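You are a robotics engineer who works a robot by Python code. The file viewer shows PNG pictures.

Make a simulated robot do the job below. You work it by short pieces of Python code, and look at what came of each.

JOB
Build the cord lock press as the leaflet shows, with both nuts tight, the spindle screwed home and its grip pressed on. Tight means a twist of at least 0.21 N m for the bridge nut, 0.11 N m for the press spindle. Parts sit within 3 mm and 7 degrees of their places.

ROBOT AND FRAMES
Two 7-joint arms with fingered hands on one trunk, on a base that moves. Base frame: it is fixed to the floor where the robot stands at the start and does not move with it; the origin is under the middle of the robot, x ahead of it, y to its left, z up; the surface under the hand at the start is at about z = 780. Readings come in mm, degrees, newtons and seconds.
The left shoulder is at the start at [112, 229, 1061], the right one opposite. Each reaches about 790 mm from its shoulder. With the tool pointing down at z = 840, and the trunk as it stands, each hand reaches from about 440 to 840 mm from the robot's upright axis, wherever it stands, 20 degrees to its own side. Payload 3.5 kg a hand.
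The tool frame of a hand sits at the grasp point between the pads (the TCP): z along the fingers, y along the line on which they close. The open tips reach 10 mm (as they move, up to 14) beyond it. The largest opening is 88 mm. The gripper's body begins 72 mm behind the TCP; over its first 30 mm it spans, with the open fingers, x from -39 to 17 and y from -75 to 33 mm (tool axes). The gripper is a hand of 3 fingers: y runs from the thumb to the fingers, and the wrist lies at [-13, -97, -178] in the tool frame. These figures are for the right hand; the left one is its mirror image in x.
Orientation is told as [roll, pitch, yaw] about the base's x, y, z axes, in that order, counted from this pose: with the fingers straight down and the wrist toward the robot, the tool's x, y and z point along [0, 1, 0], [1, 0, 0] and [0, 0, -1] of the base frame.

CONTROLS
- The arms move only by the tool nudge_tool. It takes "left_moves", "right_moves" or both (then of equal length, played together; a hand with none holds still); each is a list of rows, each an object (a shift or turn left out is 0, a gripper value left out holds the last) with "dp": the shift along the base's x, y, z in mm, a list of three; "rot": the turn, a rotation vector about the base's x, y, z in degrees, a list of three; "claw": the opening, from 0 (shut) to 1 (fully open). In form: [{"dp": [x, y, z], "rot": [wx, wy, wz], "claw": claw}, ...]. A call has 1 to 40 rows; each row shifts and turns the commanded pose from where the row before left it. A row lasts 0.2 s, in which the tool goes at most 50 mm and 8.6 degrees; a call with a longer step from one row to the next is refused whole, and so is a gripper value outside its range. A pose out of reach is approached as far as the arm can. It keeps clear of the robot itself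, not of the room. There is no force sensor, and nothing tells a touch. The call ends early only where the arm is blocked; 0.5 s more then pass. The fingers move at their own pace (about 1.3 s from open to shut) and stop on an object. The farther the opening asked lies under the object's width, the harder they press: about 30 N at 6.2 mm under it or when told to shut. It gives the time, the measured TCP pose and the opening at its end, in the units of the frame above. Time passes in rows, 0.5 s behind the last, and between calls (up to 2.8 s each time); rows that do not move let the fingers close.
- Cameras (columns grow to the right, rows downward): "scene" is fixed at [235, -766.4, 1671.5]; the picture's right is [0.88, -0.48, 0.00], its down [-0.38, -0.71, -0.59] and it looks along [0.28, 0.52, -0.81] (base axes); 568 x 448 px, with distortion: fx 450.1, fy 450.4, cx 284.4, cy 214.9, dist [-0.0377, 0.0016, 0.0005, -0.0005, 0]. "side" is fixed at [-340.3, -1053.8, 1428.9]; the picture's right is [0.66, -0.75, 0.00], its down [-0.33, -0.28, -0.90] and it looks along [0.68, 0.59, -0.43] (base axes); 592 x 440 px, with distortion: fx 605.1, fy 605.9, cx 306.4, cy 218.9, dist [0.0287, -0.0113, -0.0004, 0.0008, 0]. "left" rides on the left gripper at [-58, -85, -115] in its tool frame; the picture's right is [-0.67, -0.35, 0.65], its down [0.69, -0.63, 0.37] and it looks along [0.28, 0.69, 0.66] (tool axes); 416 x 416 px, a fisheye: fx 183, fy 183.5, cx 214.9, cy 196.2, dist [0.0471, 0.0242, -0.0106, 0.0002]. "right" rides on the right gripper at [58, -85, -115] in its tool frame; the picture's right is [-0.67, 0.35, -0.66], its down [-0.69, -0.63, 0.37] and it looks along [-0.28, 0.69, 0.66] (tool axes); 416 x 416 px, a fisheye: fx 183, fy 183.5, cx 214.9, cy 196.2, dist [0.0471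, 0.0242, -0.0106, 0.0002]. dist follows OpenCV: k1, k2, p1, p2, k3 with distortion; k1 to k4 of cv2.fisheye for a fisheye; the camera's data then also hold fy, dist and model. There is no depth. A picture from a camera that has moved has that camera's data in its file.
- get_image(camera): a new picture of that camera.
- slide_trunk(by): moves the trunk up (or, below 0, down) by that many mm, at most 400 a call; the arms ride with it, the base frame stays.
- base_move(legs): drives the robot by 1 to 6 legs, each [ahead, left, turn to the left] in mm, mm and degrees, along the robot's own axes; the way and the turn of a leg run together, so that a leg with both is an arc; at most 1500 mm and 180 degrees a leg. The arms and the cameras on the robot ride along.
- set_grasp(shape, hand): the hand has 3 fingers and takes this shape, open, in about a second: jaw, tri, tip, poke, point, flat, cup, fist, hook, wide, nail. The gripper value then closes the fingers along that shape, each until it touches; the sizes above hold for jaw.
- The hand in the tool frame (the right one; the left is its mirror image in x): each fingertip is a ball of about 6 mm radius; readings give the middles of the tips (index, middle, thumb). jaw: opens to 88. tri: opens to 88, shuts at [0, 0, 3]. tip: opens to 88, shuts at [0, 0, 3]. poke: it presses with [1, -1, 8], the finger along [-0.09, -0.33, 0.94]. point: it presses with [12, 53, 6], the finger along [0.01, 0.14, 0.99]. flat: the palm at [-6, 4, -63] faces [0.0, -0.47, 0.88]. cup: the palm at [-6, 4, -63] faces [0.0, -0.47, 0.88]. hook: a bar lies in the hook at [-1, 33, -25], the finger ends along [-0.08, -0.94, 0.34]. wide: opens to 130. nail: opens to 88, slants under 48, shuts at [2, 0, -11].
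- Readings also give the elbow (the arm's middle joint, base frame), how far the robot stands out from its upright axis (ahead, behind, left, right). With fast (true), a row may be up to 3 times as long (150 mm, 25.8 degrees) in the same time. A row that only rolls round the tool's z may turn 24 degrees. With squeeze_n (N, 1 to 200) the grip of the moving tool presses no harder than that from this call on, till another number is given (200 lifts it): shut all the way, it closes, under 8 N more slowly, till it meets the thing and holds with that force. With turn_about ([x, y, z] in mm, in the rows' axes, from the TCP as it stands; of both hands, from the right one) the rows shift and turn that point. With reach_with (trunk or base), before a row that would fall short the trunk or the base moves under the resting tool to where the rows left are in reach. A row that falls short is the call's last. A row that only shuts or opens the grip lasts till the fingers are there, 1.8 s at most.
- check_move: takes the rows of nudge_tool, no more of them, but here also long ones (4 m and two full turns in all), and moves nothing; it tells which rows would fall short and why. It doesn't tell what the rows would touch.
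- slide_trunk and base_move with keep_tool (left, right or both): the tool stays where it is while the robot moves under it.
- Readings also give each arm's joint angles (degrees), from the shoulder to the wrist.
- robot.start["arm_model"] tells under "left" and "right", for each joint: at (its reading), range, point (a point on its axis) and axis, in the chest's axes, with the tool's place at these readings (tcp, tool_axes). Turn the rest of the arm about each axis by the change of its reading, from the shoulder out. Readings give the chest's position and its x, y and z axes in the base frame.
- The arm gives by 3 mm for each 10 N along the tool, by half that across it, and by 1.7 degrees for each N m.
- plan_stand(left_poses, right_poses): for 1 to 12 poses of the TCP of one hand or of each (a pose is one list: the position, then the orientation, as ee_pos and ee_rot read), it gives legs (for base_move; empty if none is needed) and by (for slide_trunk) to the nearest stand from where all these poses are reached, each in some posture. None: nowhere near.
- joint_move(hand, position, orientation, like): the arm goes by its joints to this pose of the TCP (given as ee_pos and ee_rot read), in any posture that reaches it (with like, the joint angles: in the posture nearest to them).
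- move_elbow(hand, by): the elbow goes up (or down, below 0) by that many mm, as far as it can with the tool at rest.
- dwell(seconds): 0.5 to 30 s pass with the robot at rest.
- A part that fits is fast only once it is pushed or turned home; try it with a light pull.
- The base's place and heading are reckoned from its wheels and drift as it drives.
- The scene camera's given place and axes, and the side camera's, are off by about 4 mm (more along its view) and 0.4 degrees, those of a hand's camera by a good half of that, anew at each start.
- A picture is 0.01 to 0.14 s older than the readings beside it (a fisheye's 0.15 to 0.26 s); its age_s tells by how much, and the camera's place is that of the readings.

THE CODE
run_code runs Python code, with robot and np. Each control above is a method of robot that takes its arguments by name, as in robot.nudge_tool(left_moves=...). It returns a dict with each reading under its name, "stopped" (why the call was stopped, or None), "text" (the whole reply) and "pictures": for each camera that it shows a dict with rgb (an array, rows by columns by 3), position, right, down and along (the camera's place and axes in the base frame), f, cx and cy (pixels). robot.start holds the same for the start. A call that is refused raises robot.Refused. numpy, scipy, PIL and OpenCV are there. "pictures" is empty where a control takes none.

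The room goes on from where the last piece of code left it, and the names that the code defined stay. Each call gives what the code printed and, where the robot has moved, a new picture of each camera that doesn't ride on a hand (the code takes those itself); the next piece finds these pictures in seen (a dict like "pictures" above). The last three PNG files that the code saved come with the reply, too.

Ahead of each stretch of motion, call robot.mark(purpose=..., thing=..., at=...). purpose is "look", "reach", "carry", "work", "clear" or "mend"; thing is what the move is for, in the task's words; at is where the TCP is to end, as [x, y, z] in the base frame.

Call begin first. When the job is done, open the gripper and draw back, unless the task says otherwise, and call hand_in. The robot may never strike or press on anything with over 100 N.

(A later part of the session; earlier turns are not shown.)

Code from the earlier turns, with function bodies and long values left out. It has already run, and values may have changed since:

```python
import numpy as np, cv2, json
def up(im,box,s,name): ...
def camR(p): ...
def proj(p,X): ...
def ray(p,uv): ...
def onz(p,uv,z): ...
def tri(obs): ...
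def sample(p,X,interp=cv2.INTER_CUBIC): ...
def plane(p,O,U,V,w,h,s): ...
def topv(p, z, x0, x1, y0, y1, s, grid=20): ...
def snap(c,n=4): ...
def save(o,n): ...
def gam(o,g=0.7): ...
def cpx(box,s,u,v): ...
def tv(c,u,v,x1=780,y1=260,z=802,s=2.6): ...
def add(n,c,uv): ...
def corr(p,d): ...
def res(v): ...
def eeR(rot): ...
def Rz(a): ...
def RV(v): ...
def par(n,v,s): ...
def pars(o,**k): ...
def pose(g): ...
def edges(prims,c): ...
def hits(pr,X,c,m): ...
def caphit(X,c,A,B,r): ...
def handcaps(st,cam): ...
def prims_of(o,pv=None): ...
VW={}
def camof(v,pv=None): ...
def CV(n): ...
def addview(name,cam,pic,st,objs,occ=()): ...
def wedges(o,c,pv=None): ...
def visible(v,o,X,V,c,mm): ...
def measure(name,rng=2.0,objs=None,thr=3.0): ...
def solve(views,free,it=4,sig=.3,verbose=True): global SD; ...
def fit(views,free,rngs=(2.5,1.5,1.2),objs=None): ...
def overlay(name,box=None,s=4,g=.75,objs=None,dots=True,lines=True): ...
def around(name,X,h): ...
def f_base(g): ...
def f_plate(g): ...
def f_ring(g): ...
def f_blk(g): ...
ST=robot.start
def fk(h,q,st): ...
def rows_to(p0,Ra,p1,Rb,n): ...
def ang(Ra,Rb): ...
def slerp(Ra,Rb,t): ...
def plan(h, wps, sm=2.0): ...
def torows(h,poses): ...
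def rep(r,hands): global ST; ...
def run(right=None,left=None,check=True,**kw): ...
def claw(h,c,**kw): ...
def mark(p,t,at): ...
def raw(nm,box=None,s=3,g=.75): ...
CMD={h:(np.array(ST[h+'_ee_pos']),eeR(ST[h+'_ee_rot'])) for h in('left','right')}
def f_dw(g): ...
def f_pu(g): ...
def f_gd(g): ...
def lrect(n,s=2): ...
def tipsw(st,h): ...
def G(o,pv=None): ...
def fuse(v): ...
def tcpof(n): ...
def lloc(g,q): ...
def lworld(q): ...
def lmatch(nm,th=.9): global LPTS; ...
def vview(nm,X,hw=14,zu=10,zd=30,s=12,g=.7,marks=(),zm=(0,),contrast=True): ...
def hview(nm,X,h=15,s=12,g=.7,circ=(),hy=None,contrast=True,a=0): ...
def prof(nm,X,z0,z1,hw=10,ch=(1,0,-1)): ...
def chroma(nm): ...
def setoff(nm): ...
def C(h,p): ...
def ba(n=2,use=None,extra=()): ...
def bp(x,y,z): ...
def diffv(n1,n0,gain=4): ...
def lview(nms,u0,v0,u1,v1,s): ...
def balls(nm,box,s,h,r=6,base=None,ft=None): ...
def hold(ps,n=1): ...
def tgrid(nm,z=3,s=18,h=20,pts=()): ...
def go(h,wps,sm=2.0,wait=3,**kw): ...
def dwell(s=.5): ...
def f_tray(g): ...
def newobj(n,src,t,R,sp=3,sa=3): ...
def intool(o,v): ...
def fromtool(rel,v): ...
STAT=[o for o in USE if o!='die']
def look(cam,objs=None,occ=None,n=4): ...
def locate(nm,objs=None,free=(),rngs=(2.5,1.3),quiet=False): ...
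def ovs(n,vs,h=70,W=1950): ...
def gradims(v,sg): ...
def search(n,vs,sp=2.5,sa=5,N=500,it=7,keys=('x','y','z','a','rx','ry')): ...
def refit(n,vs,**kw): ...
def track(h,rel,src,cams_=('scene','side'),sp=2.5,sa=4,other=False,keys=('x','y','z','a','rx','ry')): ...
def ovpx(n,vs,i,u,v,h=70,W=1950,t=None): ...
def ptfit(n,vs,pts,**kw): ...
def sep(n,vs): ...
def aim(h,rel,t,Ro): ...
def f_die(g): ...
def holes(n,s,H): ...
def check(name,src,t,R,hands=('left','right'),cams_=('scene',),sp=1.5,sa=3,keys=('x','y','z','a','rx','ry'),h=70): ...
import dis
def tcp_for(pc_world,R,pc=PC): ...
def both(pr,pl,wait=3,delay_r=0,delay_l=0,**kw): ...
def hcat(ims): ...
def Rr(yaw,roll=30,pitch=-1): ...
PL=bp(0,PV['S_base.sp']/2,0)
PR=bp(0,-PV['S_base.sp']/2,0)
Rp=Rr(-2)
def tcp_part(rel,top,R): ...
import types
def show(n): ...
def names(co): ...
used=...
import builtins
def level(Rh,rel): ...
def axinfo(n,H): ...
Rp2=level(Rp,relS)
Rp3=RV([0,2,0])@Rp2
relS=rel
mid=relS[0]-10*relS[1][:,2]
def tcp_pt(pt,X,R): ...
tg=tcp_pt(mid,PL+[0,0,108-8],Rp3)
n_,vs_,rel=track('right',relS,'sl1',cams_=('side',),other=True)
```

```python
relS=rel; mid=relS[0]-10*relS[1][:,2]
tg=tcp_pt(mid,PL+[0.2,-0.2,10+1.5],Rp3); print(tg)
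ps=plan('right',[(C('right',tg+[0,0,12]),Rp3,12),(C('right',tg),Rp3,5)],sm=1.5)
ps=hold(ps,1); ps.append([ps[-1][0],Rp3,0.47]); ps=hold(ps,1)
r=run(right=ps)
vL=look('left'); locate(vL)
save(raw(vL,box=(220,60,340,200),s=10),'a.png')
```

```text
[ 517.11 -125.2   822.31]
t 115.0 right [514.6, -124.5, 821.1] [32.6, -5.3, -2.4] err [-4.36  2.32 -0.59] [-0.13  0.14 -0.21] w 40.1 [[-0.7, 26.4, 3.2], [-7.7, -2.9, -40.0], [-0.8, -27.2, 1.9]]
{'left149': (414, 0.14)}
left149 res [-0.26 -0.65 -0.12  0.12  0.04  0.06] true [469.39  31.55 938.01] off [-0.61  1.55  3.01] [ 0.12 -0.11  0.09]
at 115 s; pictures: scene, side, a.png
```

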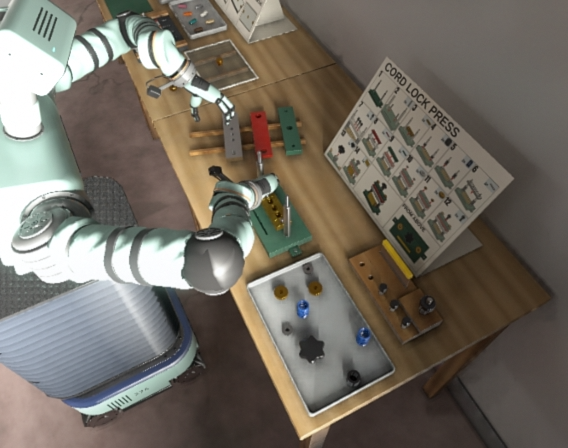

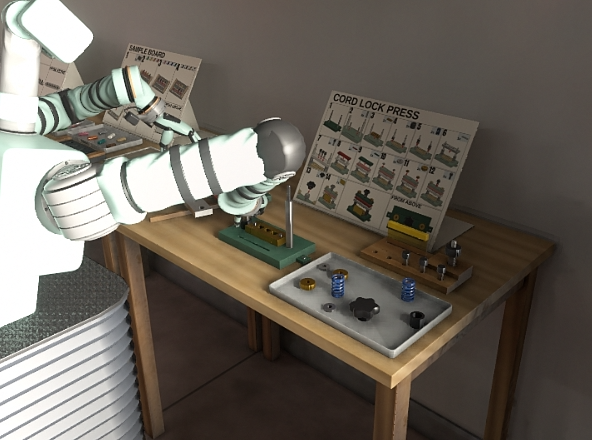

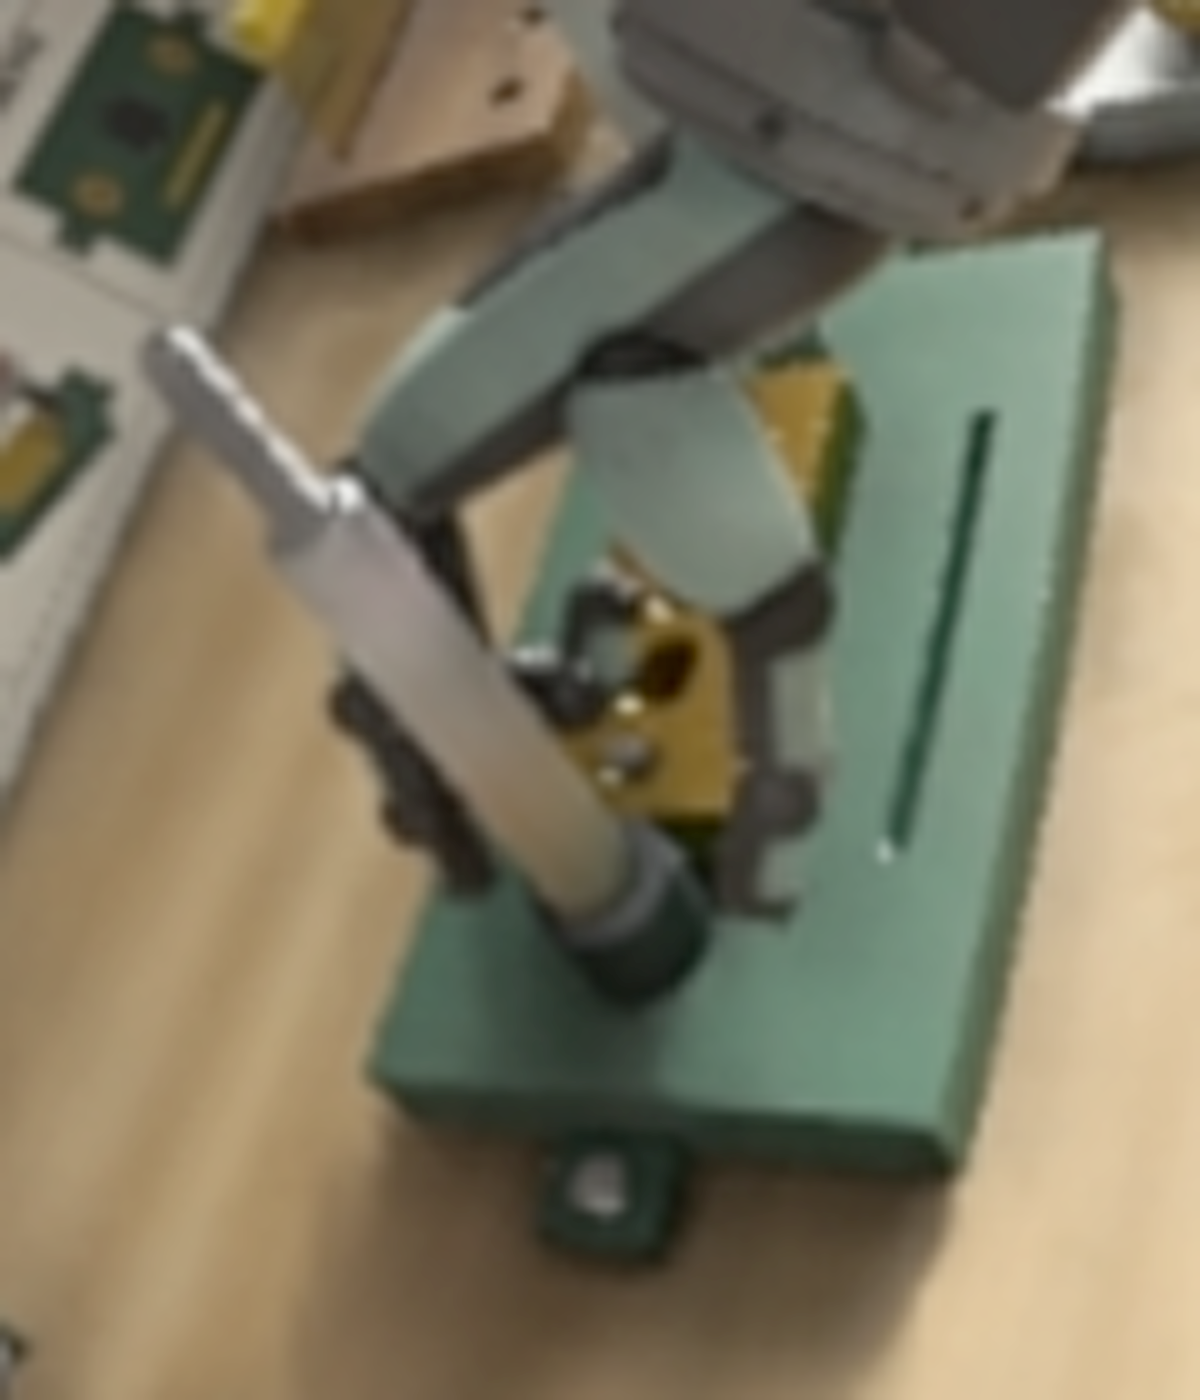

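```python
vR=look('right'); locate(vR); t,Rt=tcpof(vR)
W=t+Rt@np.array([-13,-97,-178.]); print('wrist',W,'elbow',ST['right_elbow'],'postR top in tool',Rt.T@(PR+[0,0,142]-t))
print(ST['right_joint angles'])
save(raw(look('side'),box=(180,100,340,280),s=9),'a.png')
save(raw(vL,box=(180,0,380,200),s=8),'b.png')
```

```text
{'right150': (582, 0.18)}
right150 res [1.32 1.39 1.02 0.06 0.02 0.07] true [ 516.6  -123.47  822.67] off [-2.36  3.35  0.98] [-0.02  0.15 -0.13]
wrist [ 402.6  -226.07  955.86] elbow [291.3, -435.6, 1119.9] postR top in tool [ -50.24   13.24 -177.87]
[-66.2, 142.4, 63.7, 122.9, 25.7, -37.0, 149.0]
at 115 s; pictures: a.png, b.png
```

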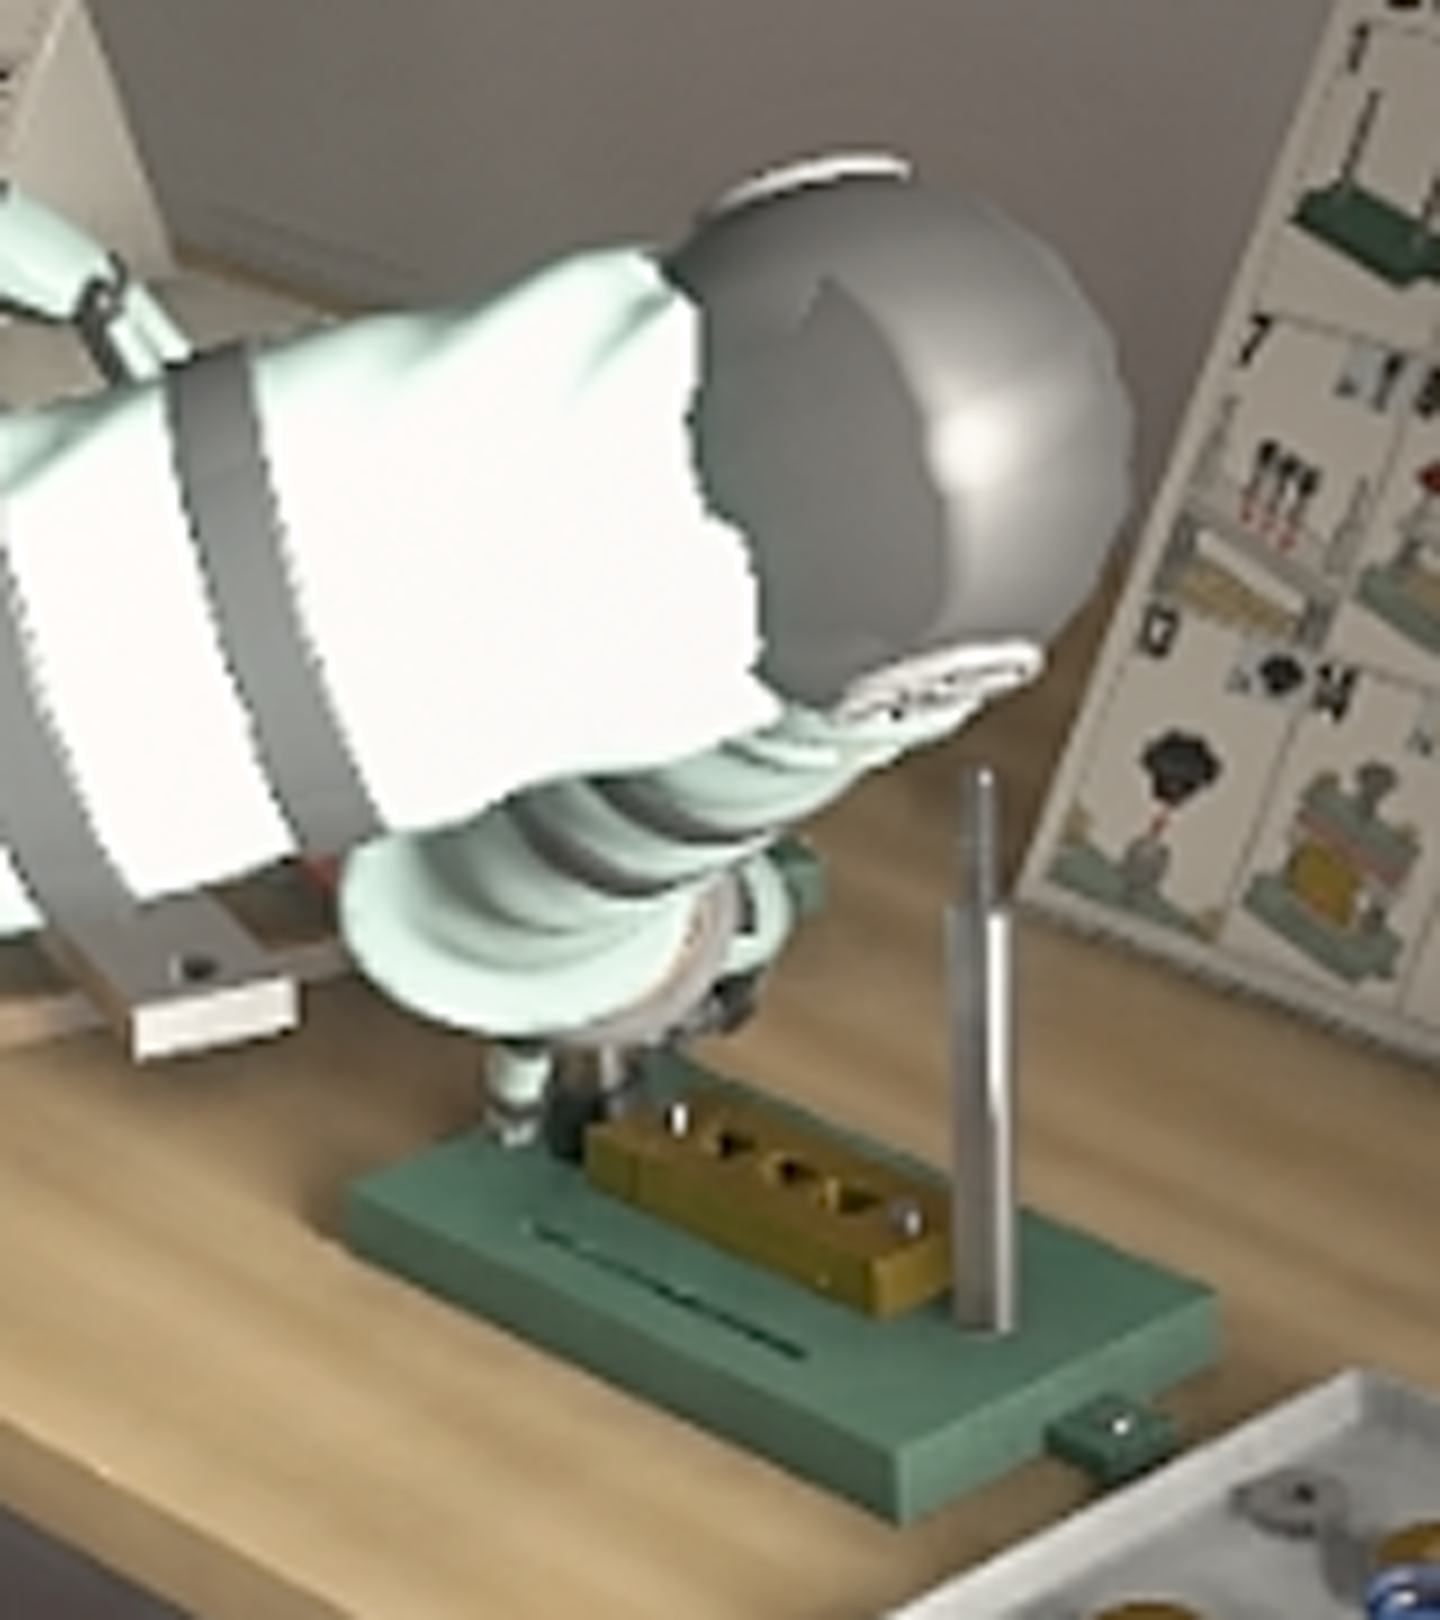

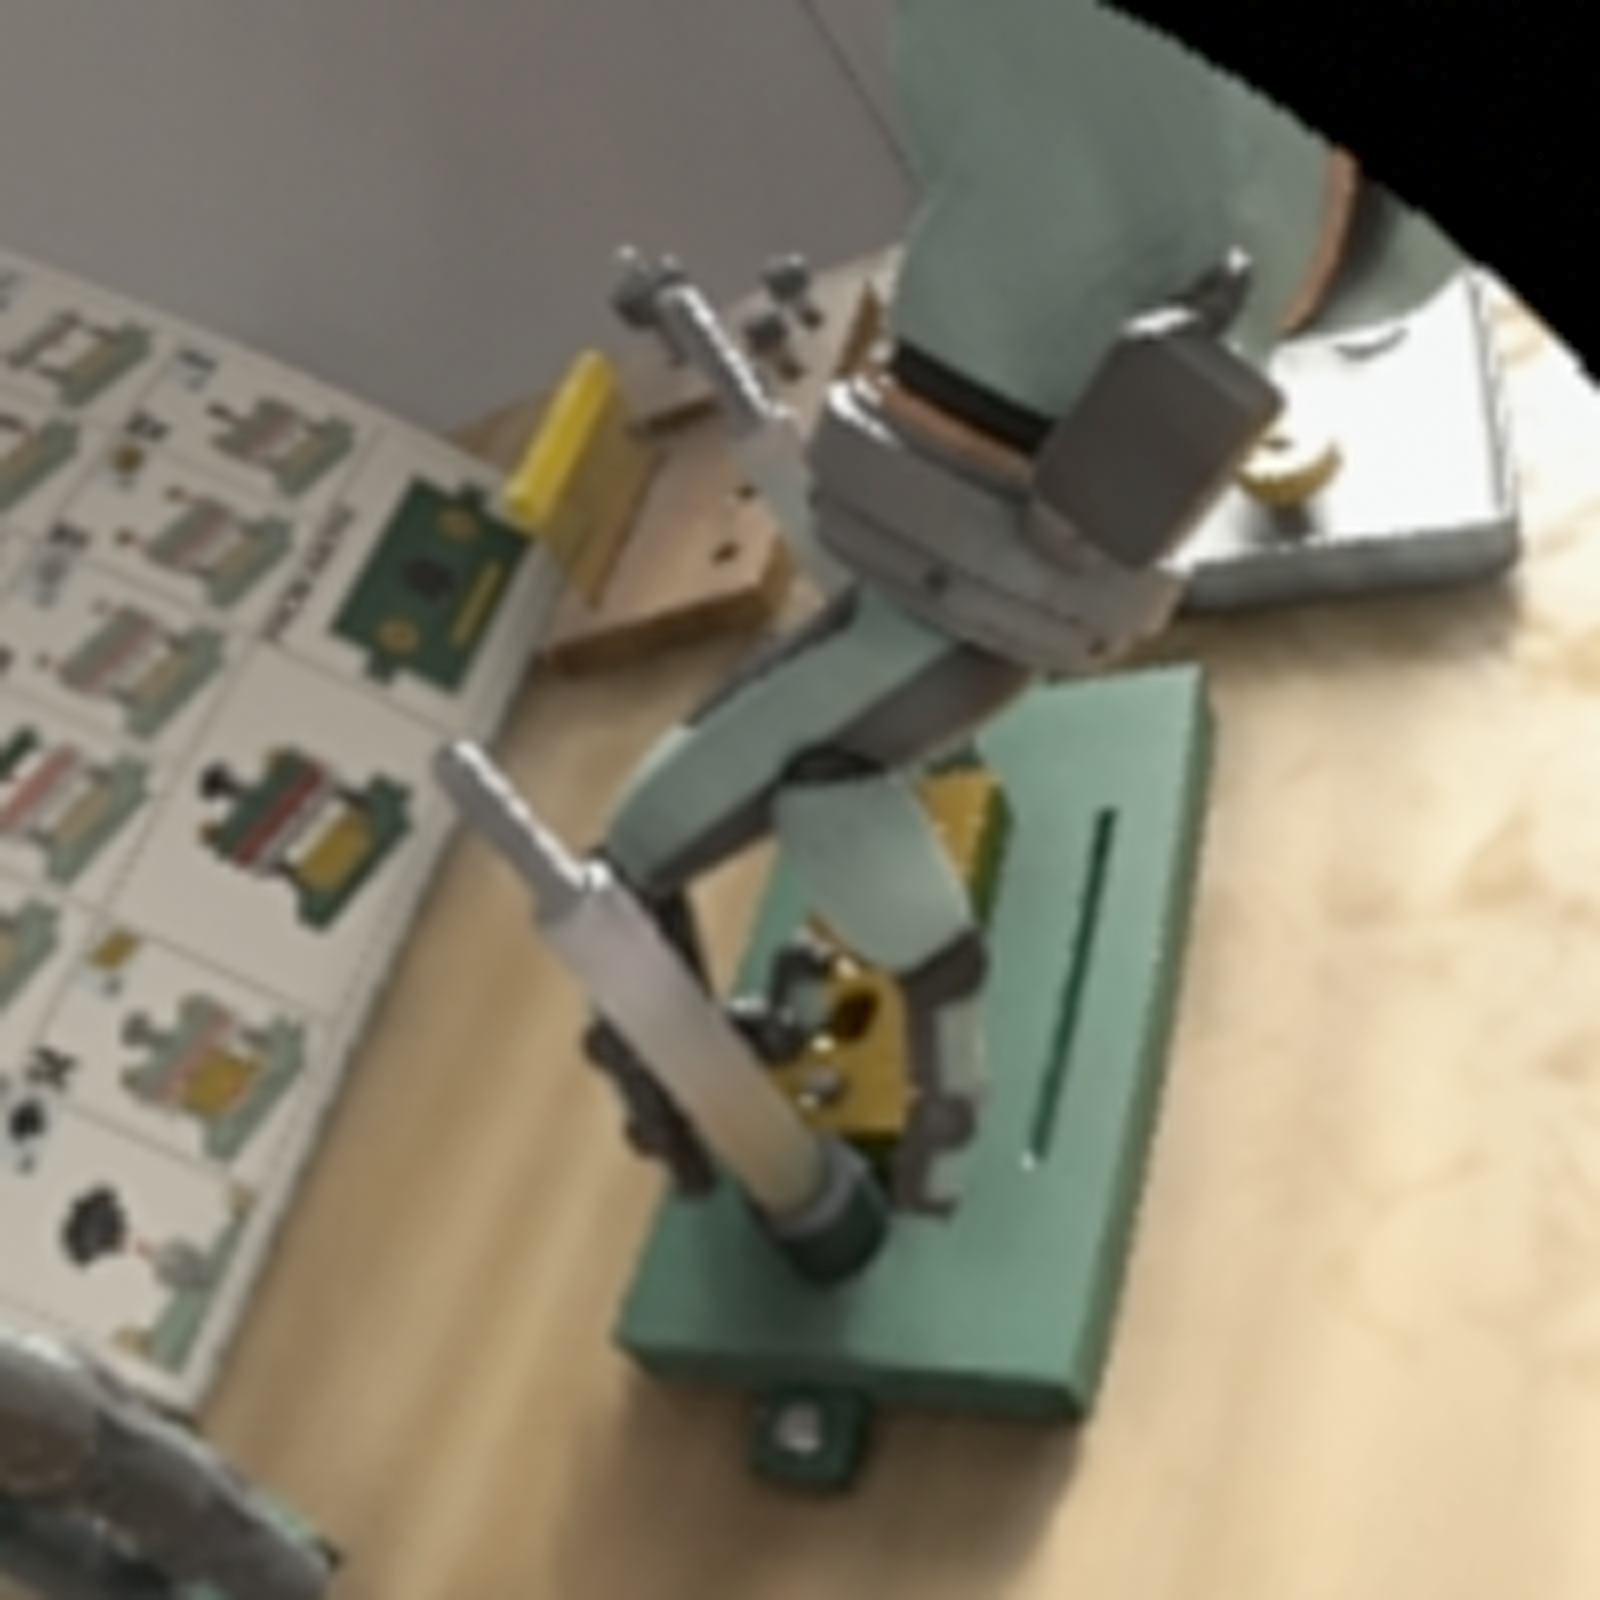

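```python
g=G('sl2'); S2=np.array([g['x'],g['y'],g['z']])
Rs=Rr(-2,30,-4)
tgt=tcp_for(S2+[0,0,-5.5],Rs); print(tgt)
mark('reach','second sleeve',tgt)
p0=CMD['right'][0]
r=go('right',[(p0+[0,0,30],Rp3,18,0.47),(np.array([516,-138,972.]),Rs,36,0.47),(np.array([495,-300,978.]),Rs,44,0.47),(C('right',tgt+[0,25,75]),Rs,44,0.47),(C('right',tgt+[0,0,22]),Rs,16,0.47)])
vR=look('right'); locate(vR,free=['sl2.x','sl2.y']); show('sl2')
print('want',tgt+[0,0,22])
save(overlay(vR,s=4),'a.png')
```

```text
[ 467.64 -613.23  803.69]
t 120.5 right [466.5, -616.7, 824.3] [30.1, -4.0, -1.9] err [-3.5  -0.12 -0.41] [ 0.1  -0.    0.11] w 40.1 [[-0.7, 26.4, 3.2], [-8.5, -3.1, -39.6], [-0.7, -26.7, 1.9]]
{'right152': (605, 0.25)}
right152 res [ 0.87  1.25 -0.06  0.03  0.11  0.1 ] true [ 467.63 -615.3   824.35] off [-2.37  1.28 -0.36] [0.15 0.13 0.07]
sl2 {'x': 467.46, 'y': -611.66, 'z': 806.95}
want [ 467.64 -613.23  825.69]
at 121 s; pictures: scene, side, a.png
```

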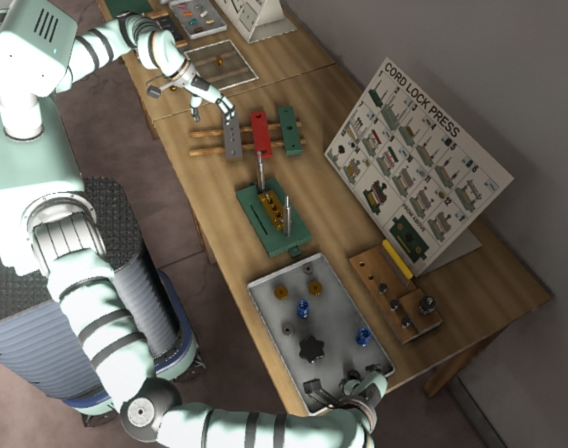

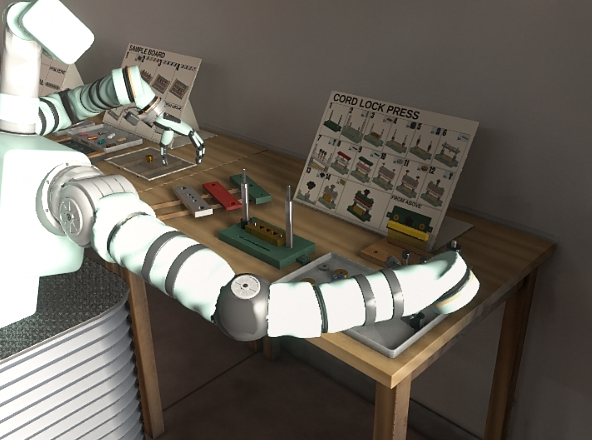

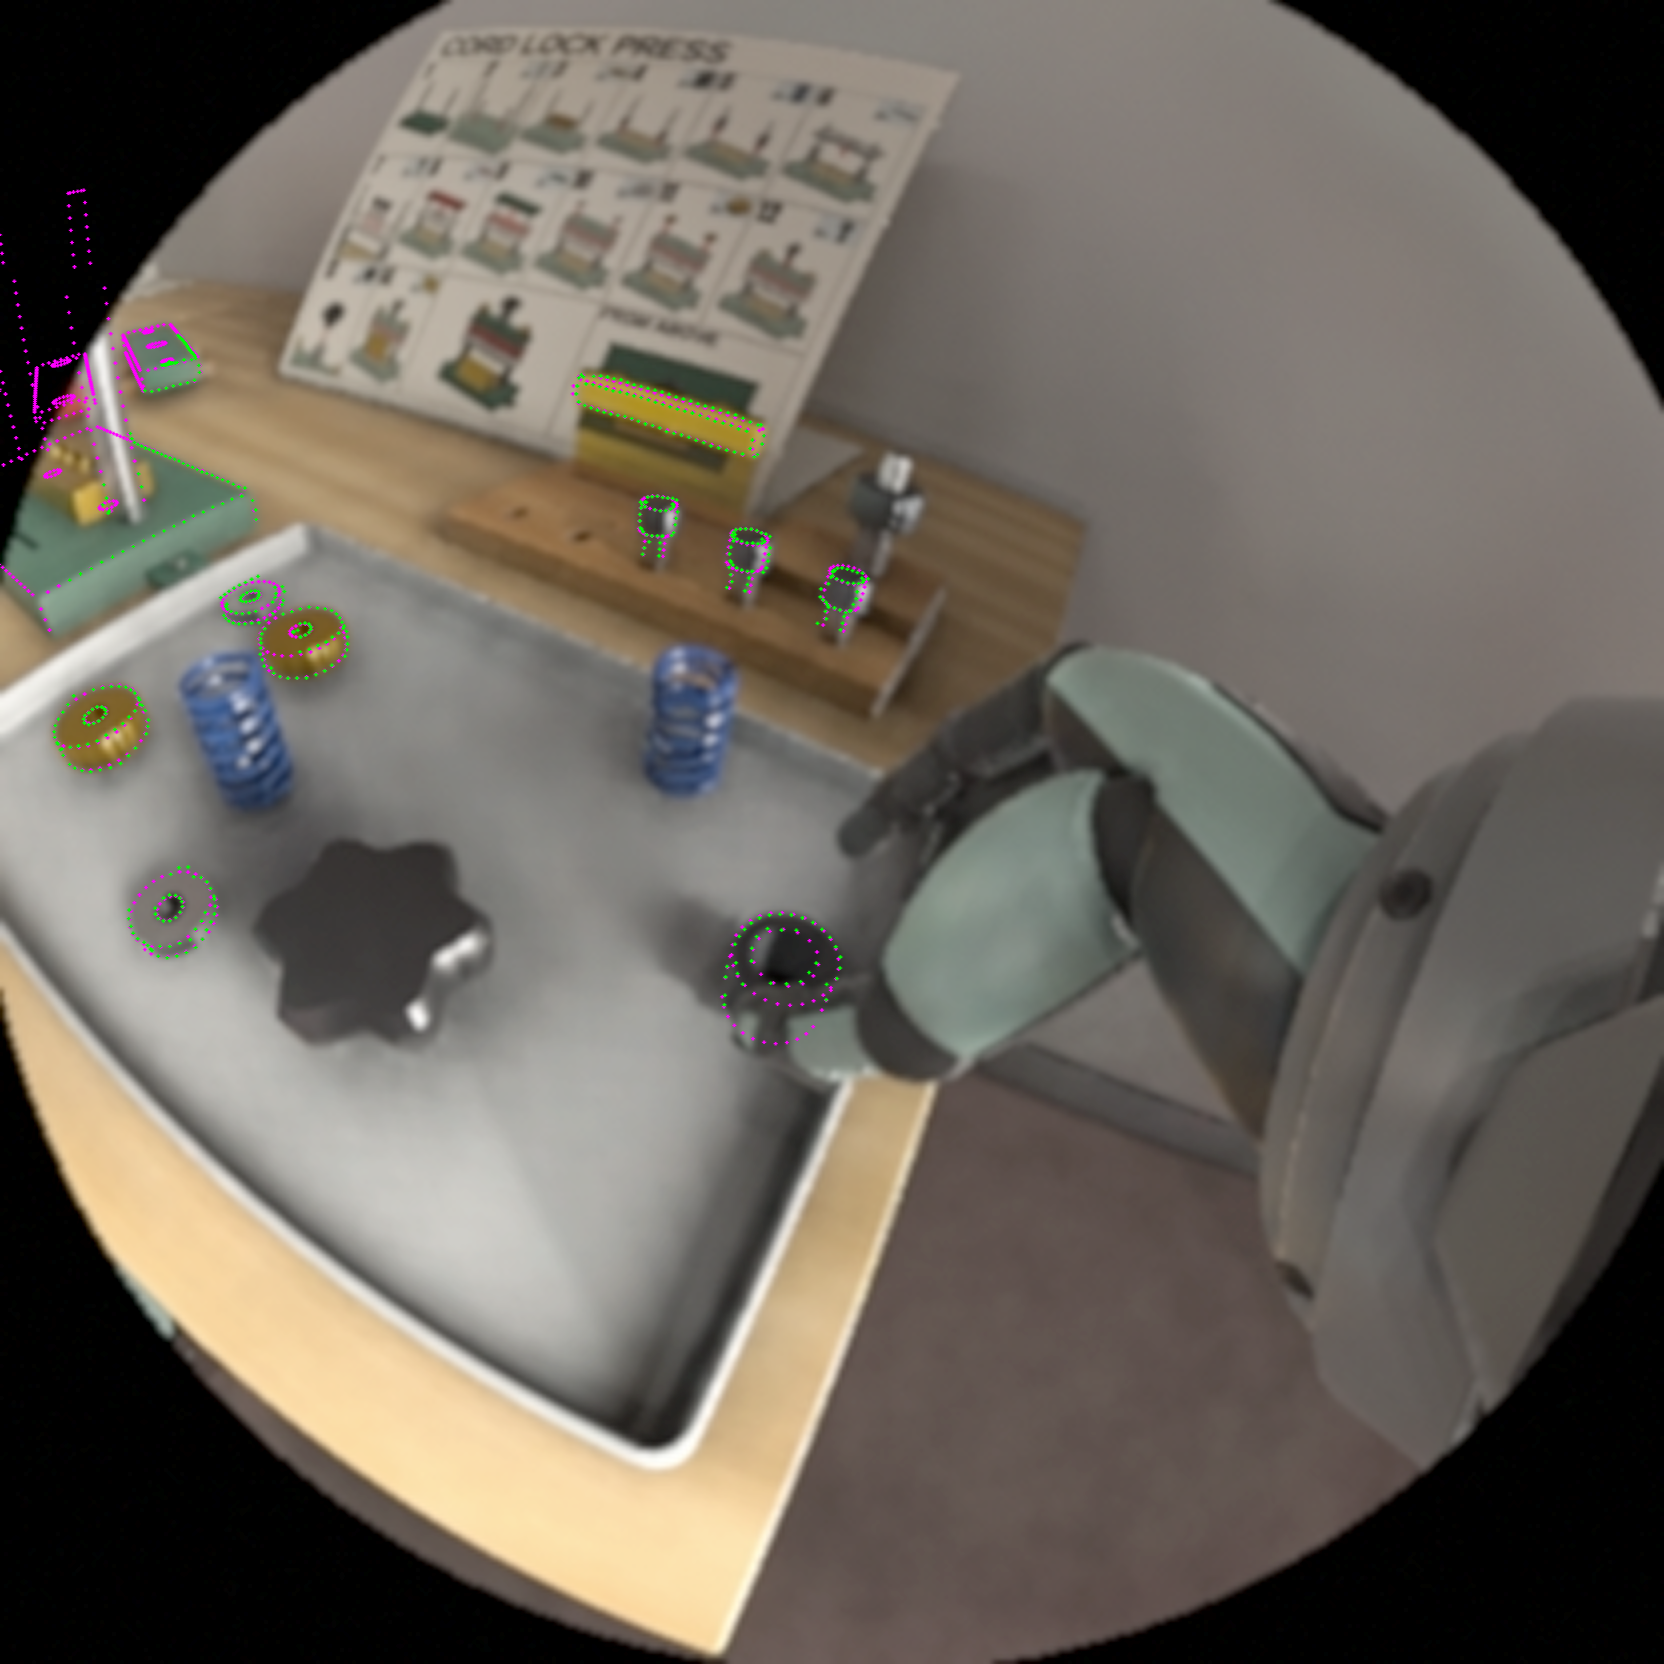

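```python
g=G('sl2'); S2=np.array([g['x'],g['y'],g['z']])
PC=np.array([0.8,0.2,2.9])
def tcp_for(pc_world,R,pc=None): return np.array(pc_world,float)-R@(PC if pc is None else pc)
tgt=tcp_for(S2+[0,0,-5.5],Rs)
r=go('right',[(C('right',tgt)-[0.3,0.6,0.8],Rs,6,0.47)],sm=1)
vR=look('right'); locate(vR)
print('want',tgt); t,Rt=tcpof(vR); print('sleeve top in tool',Rt.T@(S2-t),'pinch pt',Rt.T@(S2+[0,0,-5.5]-t))
save(overlay(vR,box=(150,170,270,290),s=8),'a.png')
```

```text
t 122.2 right [466.1, -614.8, 803.5] [30.1, -4.0, -1.9] err [-3.01  0.87  0.4 ] [ 0.1  -0.    0.11] w 40.1 [[-0.7, 26.4, 3.2], [-8.5, -3.1, -39.6], [-0.7, -26.7, 1.9]]
{'right153': (540, 0.28)}
right153 res [-0.02  1.32  0.49  0.02  0.08  0.02] true [ 467.17 -613.46  803.99] off [-1.94  2.22  0.89] [0.14 0.11 0.07]
want [ 467.03 -613.79  803.54]
sleeve top in tool [ 3.03  0.42 -1.63] pinch pt [0.28 0.05 3.12]
at 122 s; pictures: scene, side, a.png
```

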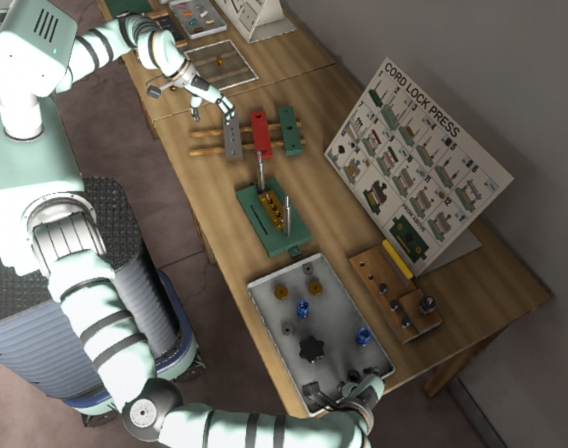

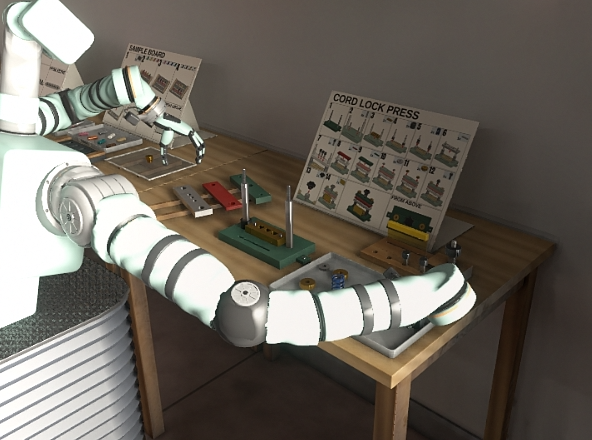

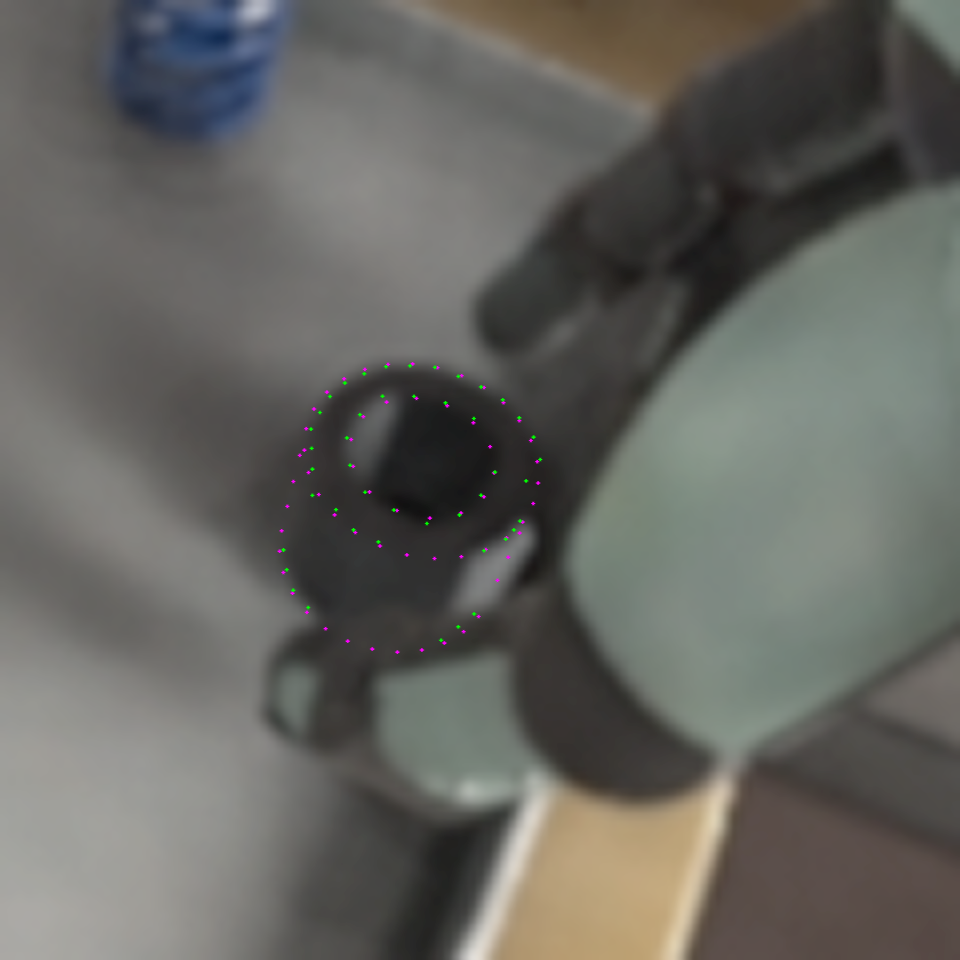

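```python
p=CMD['right'][0].copy()
r=run(right=[[p,Rs,0.15]]*3,squeeze_n=7)
STAT.remove('sl2')
vR=look('right'); locate(vR); relS=intool('sl2',vR); print(relS[0])
tips=np.array(ST['right_fingertips']); d=tips[0][1]-tips[2][1]; print(d)
assert 29<d<35
tg=tcp_part(relS,PR+[0,0,142+20+7],Rs)
mark('carry','second sleeve to the right post',tcp_part(relS,PR+[0,0,20],Rs))
p0=CMD['right'][0]
r=go('right',[(p0+[0,0,14],Rs,7),(p0+[2,8,70],Rs,22),(C('right',tg+[-6,-50,12]),Rs,40),(C('right',tg+[0,-6,8]),Rs,22),(C('right',tg),Rs,8)])
n_,vs_,rel=track('right',relS,'sl2',cams_=('side',),other=True)
axinfo(n_,20); print(PR)
save(ovs(n_,vs_,h=40),'a.png')
```

```text
t 123.5 right [466.2, -614.8, 803.5] [30.1, -4.0, -1.9] err [-2.91  0.87  0.4 ] [ 0.1  -0.    0.11] w 20.5 [[1.3, 15.1, 3.0], [-7.2, -3.3, -44.6], [0.4, -16.4, 2.8]]
{'right154': (500, 0.27)}
right154 res [-0.08  1.36  0.45  0.02  0.07  0.02] true [ 467.21 -613.37  803.95] off [-1.9   2.3   0.85] [0.14 0.11 0.07]
[ 2.98  0.39 -1.71]
31.5
t 127.8 right [512.6, -263.8, 970.6] [30.1, -4.0, -1.9] err [-1.94  2.05  1.56] [ 0.1  -0.    0.11] w 21.1 [[-0.3, 14.6, 3.0], [-6.5, -1.9, -49.2], [0.4, -16.4, 2.8]]
{'right155': (799, 0.22)}
right155 res [-0.4   1.17 -0.42 -0.02  0.04  0.01] true [ 512.15 -262.38  969.78] off [-2.39  3.47  0.75] [0.13 0.02 0.  ]
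{'left157': (776, 0.17)}
left157 res [-0.3  -0.5   0.33  0.08  0.07  0.03] true [469.4   31.31 938.42] off [-0.6   1.31  3.42] [ 0.12 -0.03  0.06]
{'right155': (31, 0.18), 'left157': (42, 0.47)}
sl2_155 {'x': 513.74, 'y': -260.59, 'z': 972.12, 'a': -2.61, 'rx': -3.41, 'ry': 3.32}
in tool [ 2.71  1.69 -1.  ] [  7.03 -33.5    2.41] {'right155': 31, 'side156': 0, 'left157': 42}
top [ 513.74 -260.59  972.12] bottom [ 512.53 -261.72  952.19] axis tilt x,y deg [3.47 3.25]
[ 512.88 -261.83  803.88]
at 128 s; pictures: scene, side, a.png
```

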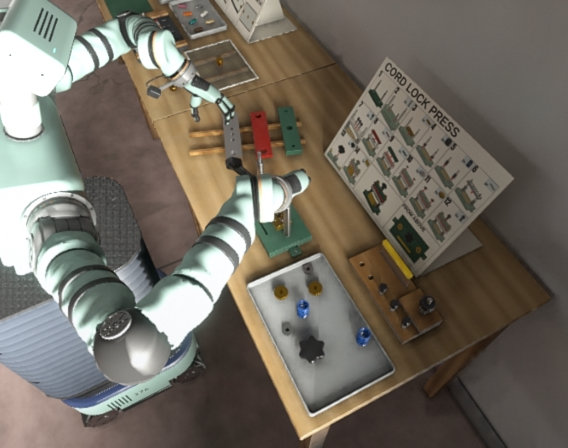

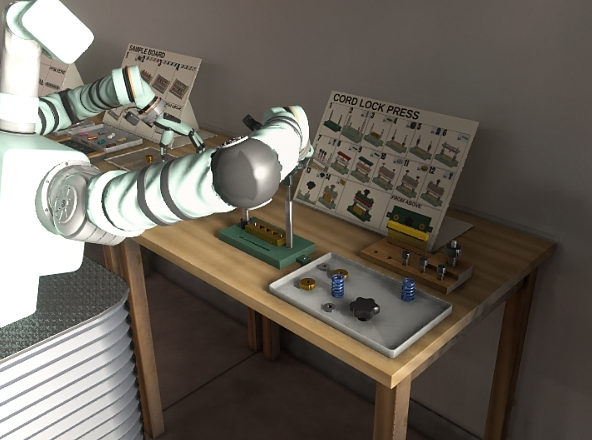

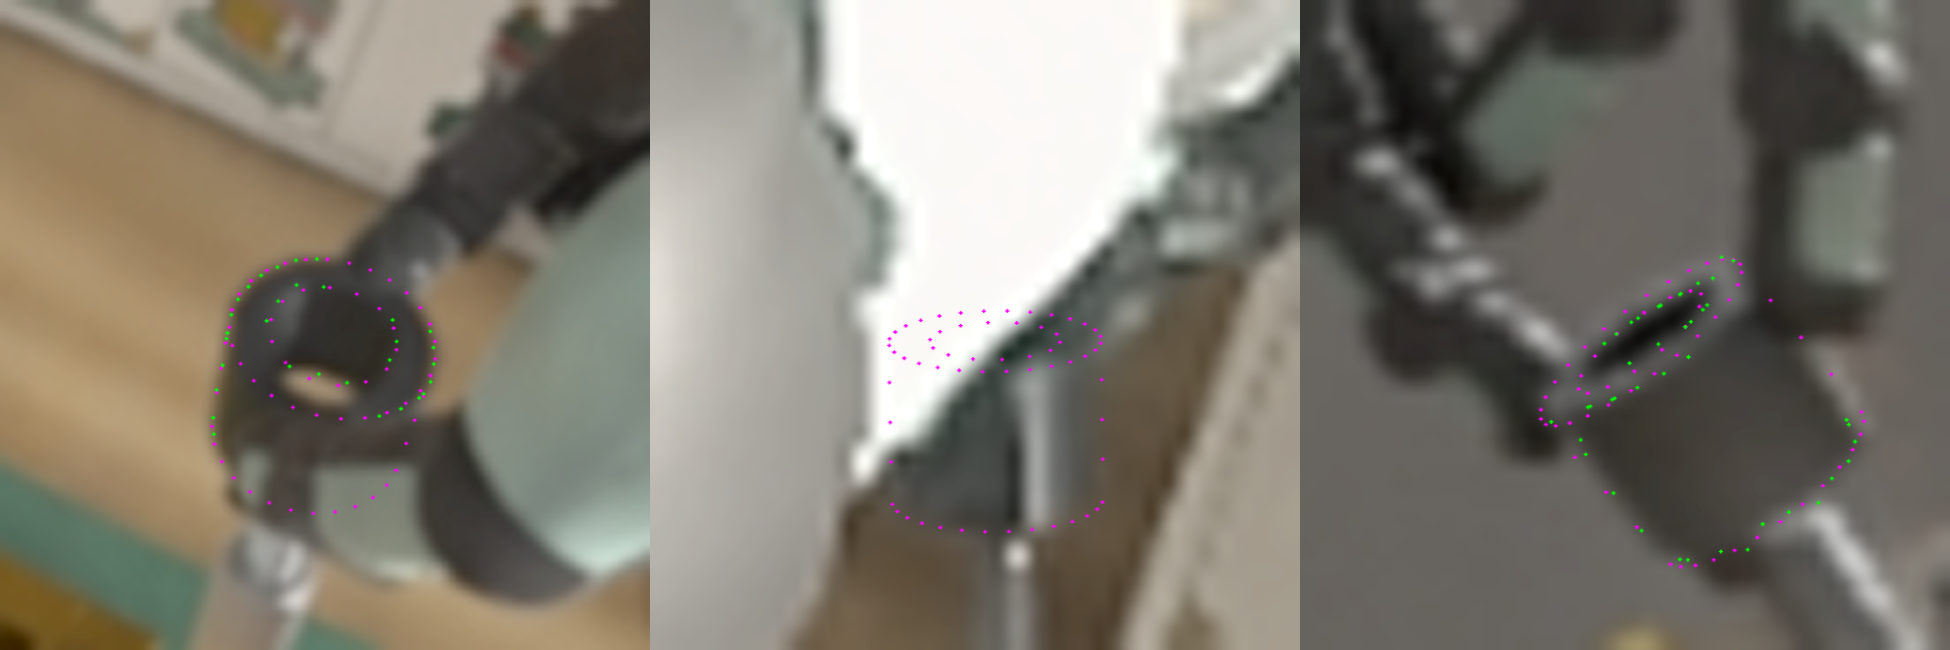

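```python
relS=rel
Rq=slerp(Rs,level(Rs,relS),0.6) if False else RV([1.8,-2,0])@Rs
bot=relS[0]-15*relS[1][:,2]
f_=lambda h: C('right',tcp_pt(bot,PR+[0,0,h+5],Rq))-[0.2,0,0.3]
r=go('right',[(f_(116),Rq,9),(f_(100),Rq,4),(f_(14),Rq,13),(f_(1.5),Rq,5)],sm=1.5)
n_,vs_,rel=track('right',relS,'sl2',cams_=('side',),other=True)
axinfo(n_,20); print(PR)
save(ovs(n_,vs_,h=40),'a.png')
```

```text
t 132.3 right [512.6, -266.7, 823.3] [32.0, -5.9, -2.2] err [-1.34 -0.1   1.42] [ 0.12  0.03 -0.02] w 20.4 [[-0.3, 14.6, 3.0], [-6.5, -1.9, -49.2], [0.4, -16.4, 2.8]]
{'right158': (556, 0.2)}
right158 res [ 0.34  1.63  0.42  0.09 -0.08  0.07] true [ 512.86 -264.71  823.85] off [-1.08  1.89  1.98] [ 0.18 -0.05  0.05]
{'left160': (593, 0.16)}
left160 res [-0.28 -0.54  0.28  0.08  0.07  0.04] true [469.32  31.26 938.37] off [-0.68  1.26  3.37] [ 0.13 -0.04  0.07]
{'right158': (22, 0.27), 'left160': (30, 0.39)}
sl2_158 {'x': 513.04, 'y': -263.17, 'z': 827.0, 'a': -2.69, 'rx': 2.83, 'ry': -0.43}
in tool [ 2.96  0.45 -1.82] [  5.19 -29.24   2.23] {'right158': 22, 'side159': 0, 'left160': 30}
top [ 513.04 -263.17  827.  ] bottom [ 513.23 -262.19  807.02] axis tilt x,y deg [-0.56 -2.8 ]
[ 512.88 -261.83  803.88]
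at 132 s; pictures: scene, side, a.png
```

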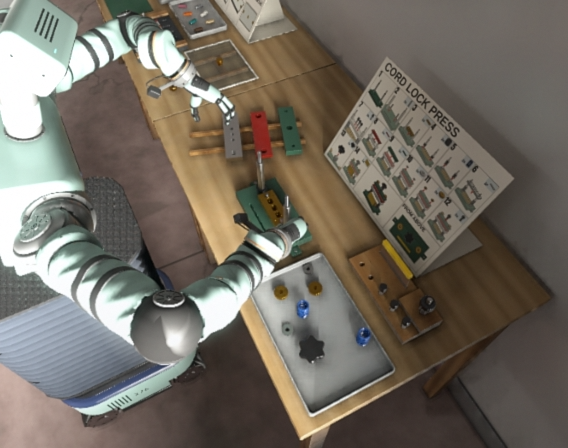

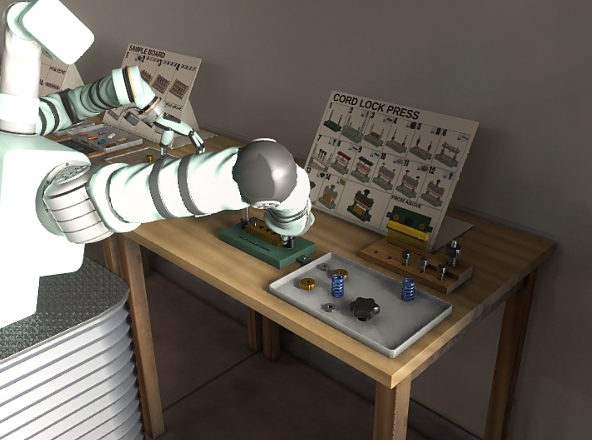

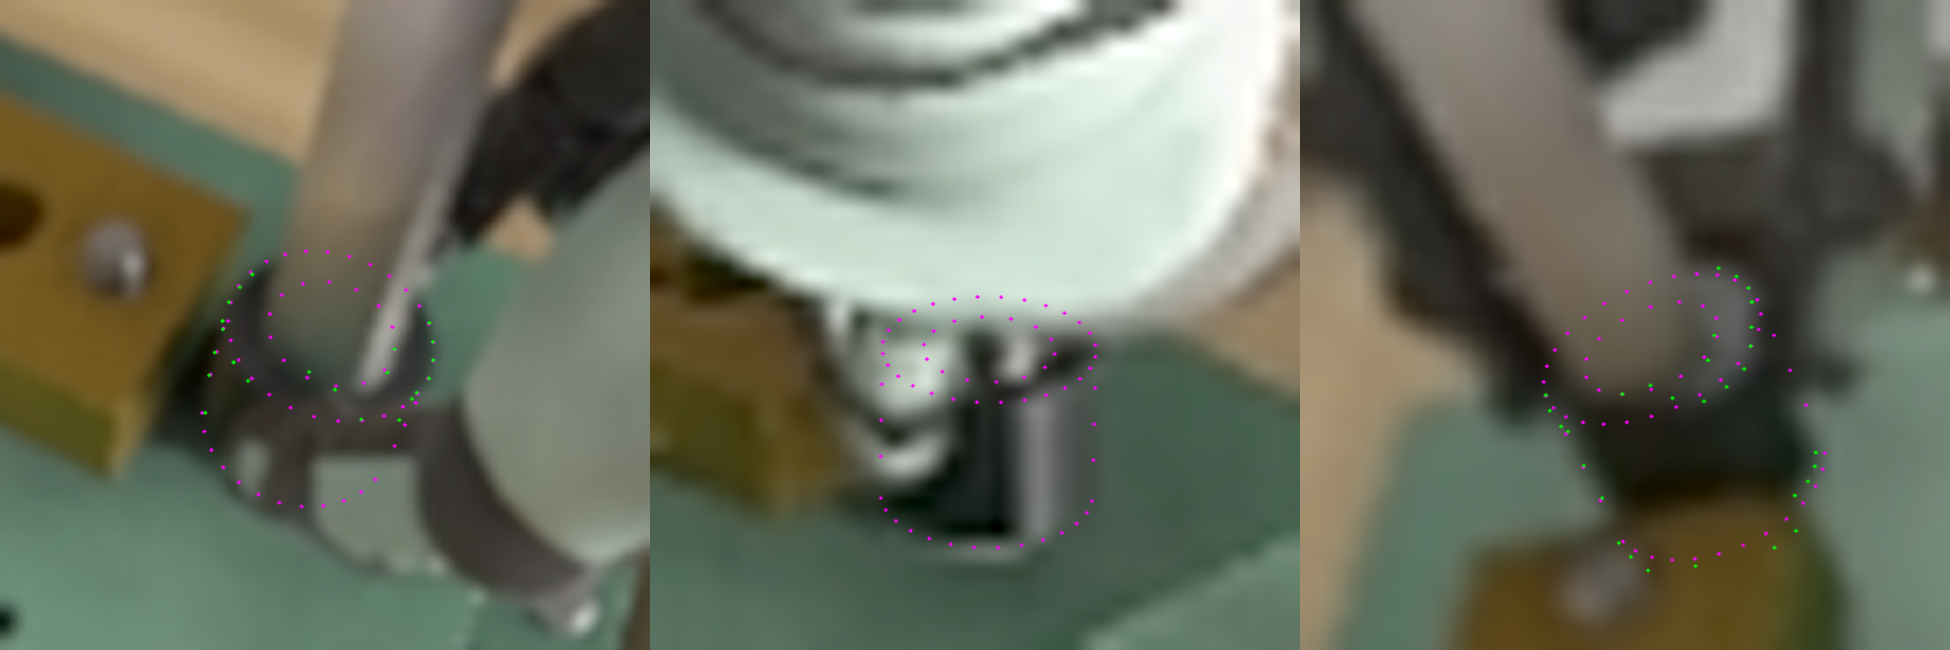

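```python
from scipy.optimize import least_squares
from scipy.spatial import ConvexHull
import scipy.ndimage as ndi
print(type(VW['right129']), VW['right129'].keys() if isinstance(VW['right129'],dict) else None)
def img_of(v): return np.asarray(CV(v)['rgb'],float)
def cylpts(c,ax,r,H,n=48):
    ax=ax/np.linalg.norm(ax); u=np.cross(ax,[0,1,0.]); u/=np.linalg.norm(u); w=np.cross(ax,u)
    th=np.linspace(0,2*np.pi,n,endpoint=False); ring=np.outer(np.cos(th),u)+np.outer(np.sin(th),w)
    b=1.0
    return np.vstack([c+ring*(r-b),c-ax*b+ring*r,c-ax*(H-b)+ring*r,c-ax*H+ring*(r-b)])
DIRS=np.stack([np.cos(np.linspace(0,2*np.pi,24,endpoint=False)),np.sin(np.linspace(0,2*np.pi,24,endpoint=False))],1)
def bluehull(v,c,H=38,up=4,thr=0.45,ax=np.array([0,0,1.])):
    cv_=CV(v); uv=proj(cv_,cylpts(c,ax,17,H+4)+ax*3); im=img_of(v)
    x0,y0=np.floor(uv.min(0)).astype(int)-2; x1,y1=np.ceil(uv.max(0)).astype(int)+3
    x0=max(x0,0);y0=max(y0,0)
    sub=cv2.resize(im[y0:y1,x0:x1].astype(np.float32),None,fx=up,fy=up,interpolation=cv2.INTER_CUBIC)
    bl=sub[...,2]-sub[...,0]
    bg=np.percentile(bl,20); fg=np.percentile(bl,88)
    m=bl>bg+thr*(fg-bg)
    lab,nl=ndi.label(ndi.binary_closing(m,iterations=6)); 
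    sz=ndi.sum(m,lab,range(1,nl+1)); m&=(lab==1+np.argmax(sz))
    yy,xx=np.nonzero(m); pts=np.stack([(xx+0.5)/up-0.5+x0,(yy+0.5)/up-0.5+y0],1)
    return (pts@DIRS.T).max(0)
def fitspring(c0,views):
    obs={v:bluehull(v,c0) for v in views}
    def res(q):
        P_=cylpts(np.array(q[:3]),np.array([0,0,1.]),q[3],q[2]-787.3)
        return np.concatenate([(proj(CV(v),P_)@DIRS.T).max(0)-obs[v] for v in views])
    s=least_squares(res,[*c0,12],loss='soft_l1',f_scale=0.3)
    print(s.x,[round(float(np.sqrt((x**2).mean())),2) for x in s.fun.reshape(len(views),-1)]); return s.x
try:
    q1=fitspring(np.array([450,-445,826.]),['right125','right129','right134','right135','right152','right153'])
    q2=fitspring(np.array([526,-554,826.]),['right125','right129','right152','right153'])
except Exception as e:
    import traceback; traceback.print_exc(); print(CV('right129').keys())
```

```text
<class 'dict'> dict_keys(['name', 'cam', 'pic', 'st', 'objs', 'occ', 'meas', 'mask', 'skip', 'tcp', 'dif', 'cmd', 'spl'])
[ 451.03 -445.51  829.04   11.87] [0.47, 0.64, 0.62, 0.52, 0.46, 0.27]
[ 526.67 -555.66  828.36   12.  ] [0.51, 0.82, 0.44, 0.53]
at 132 s; pictures: none, as the robot has not moved
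```

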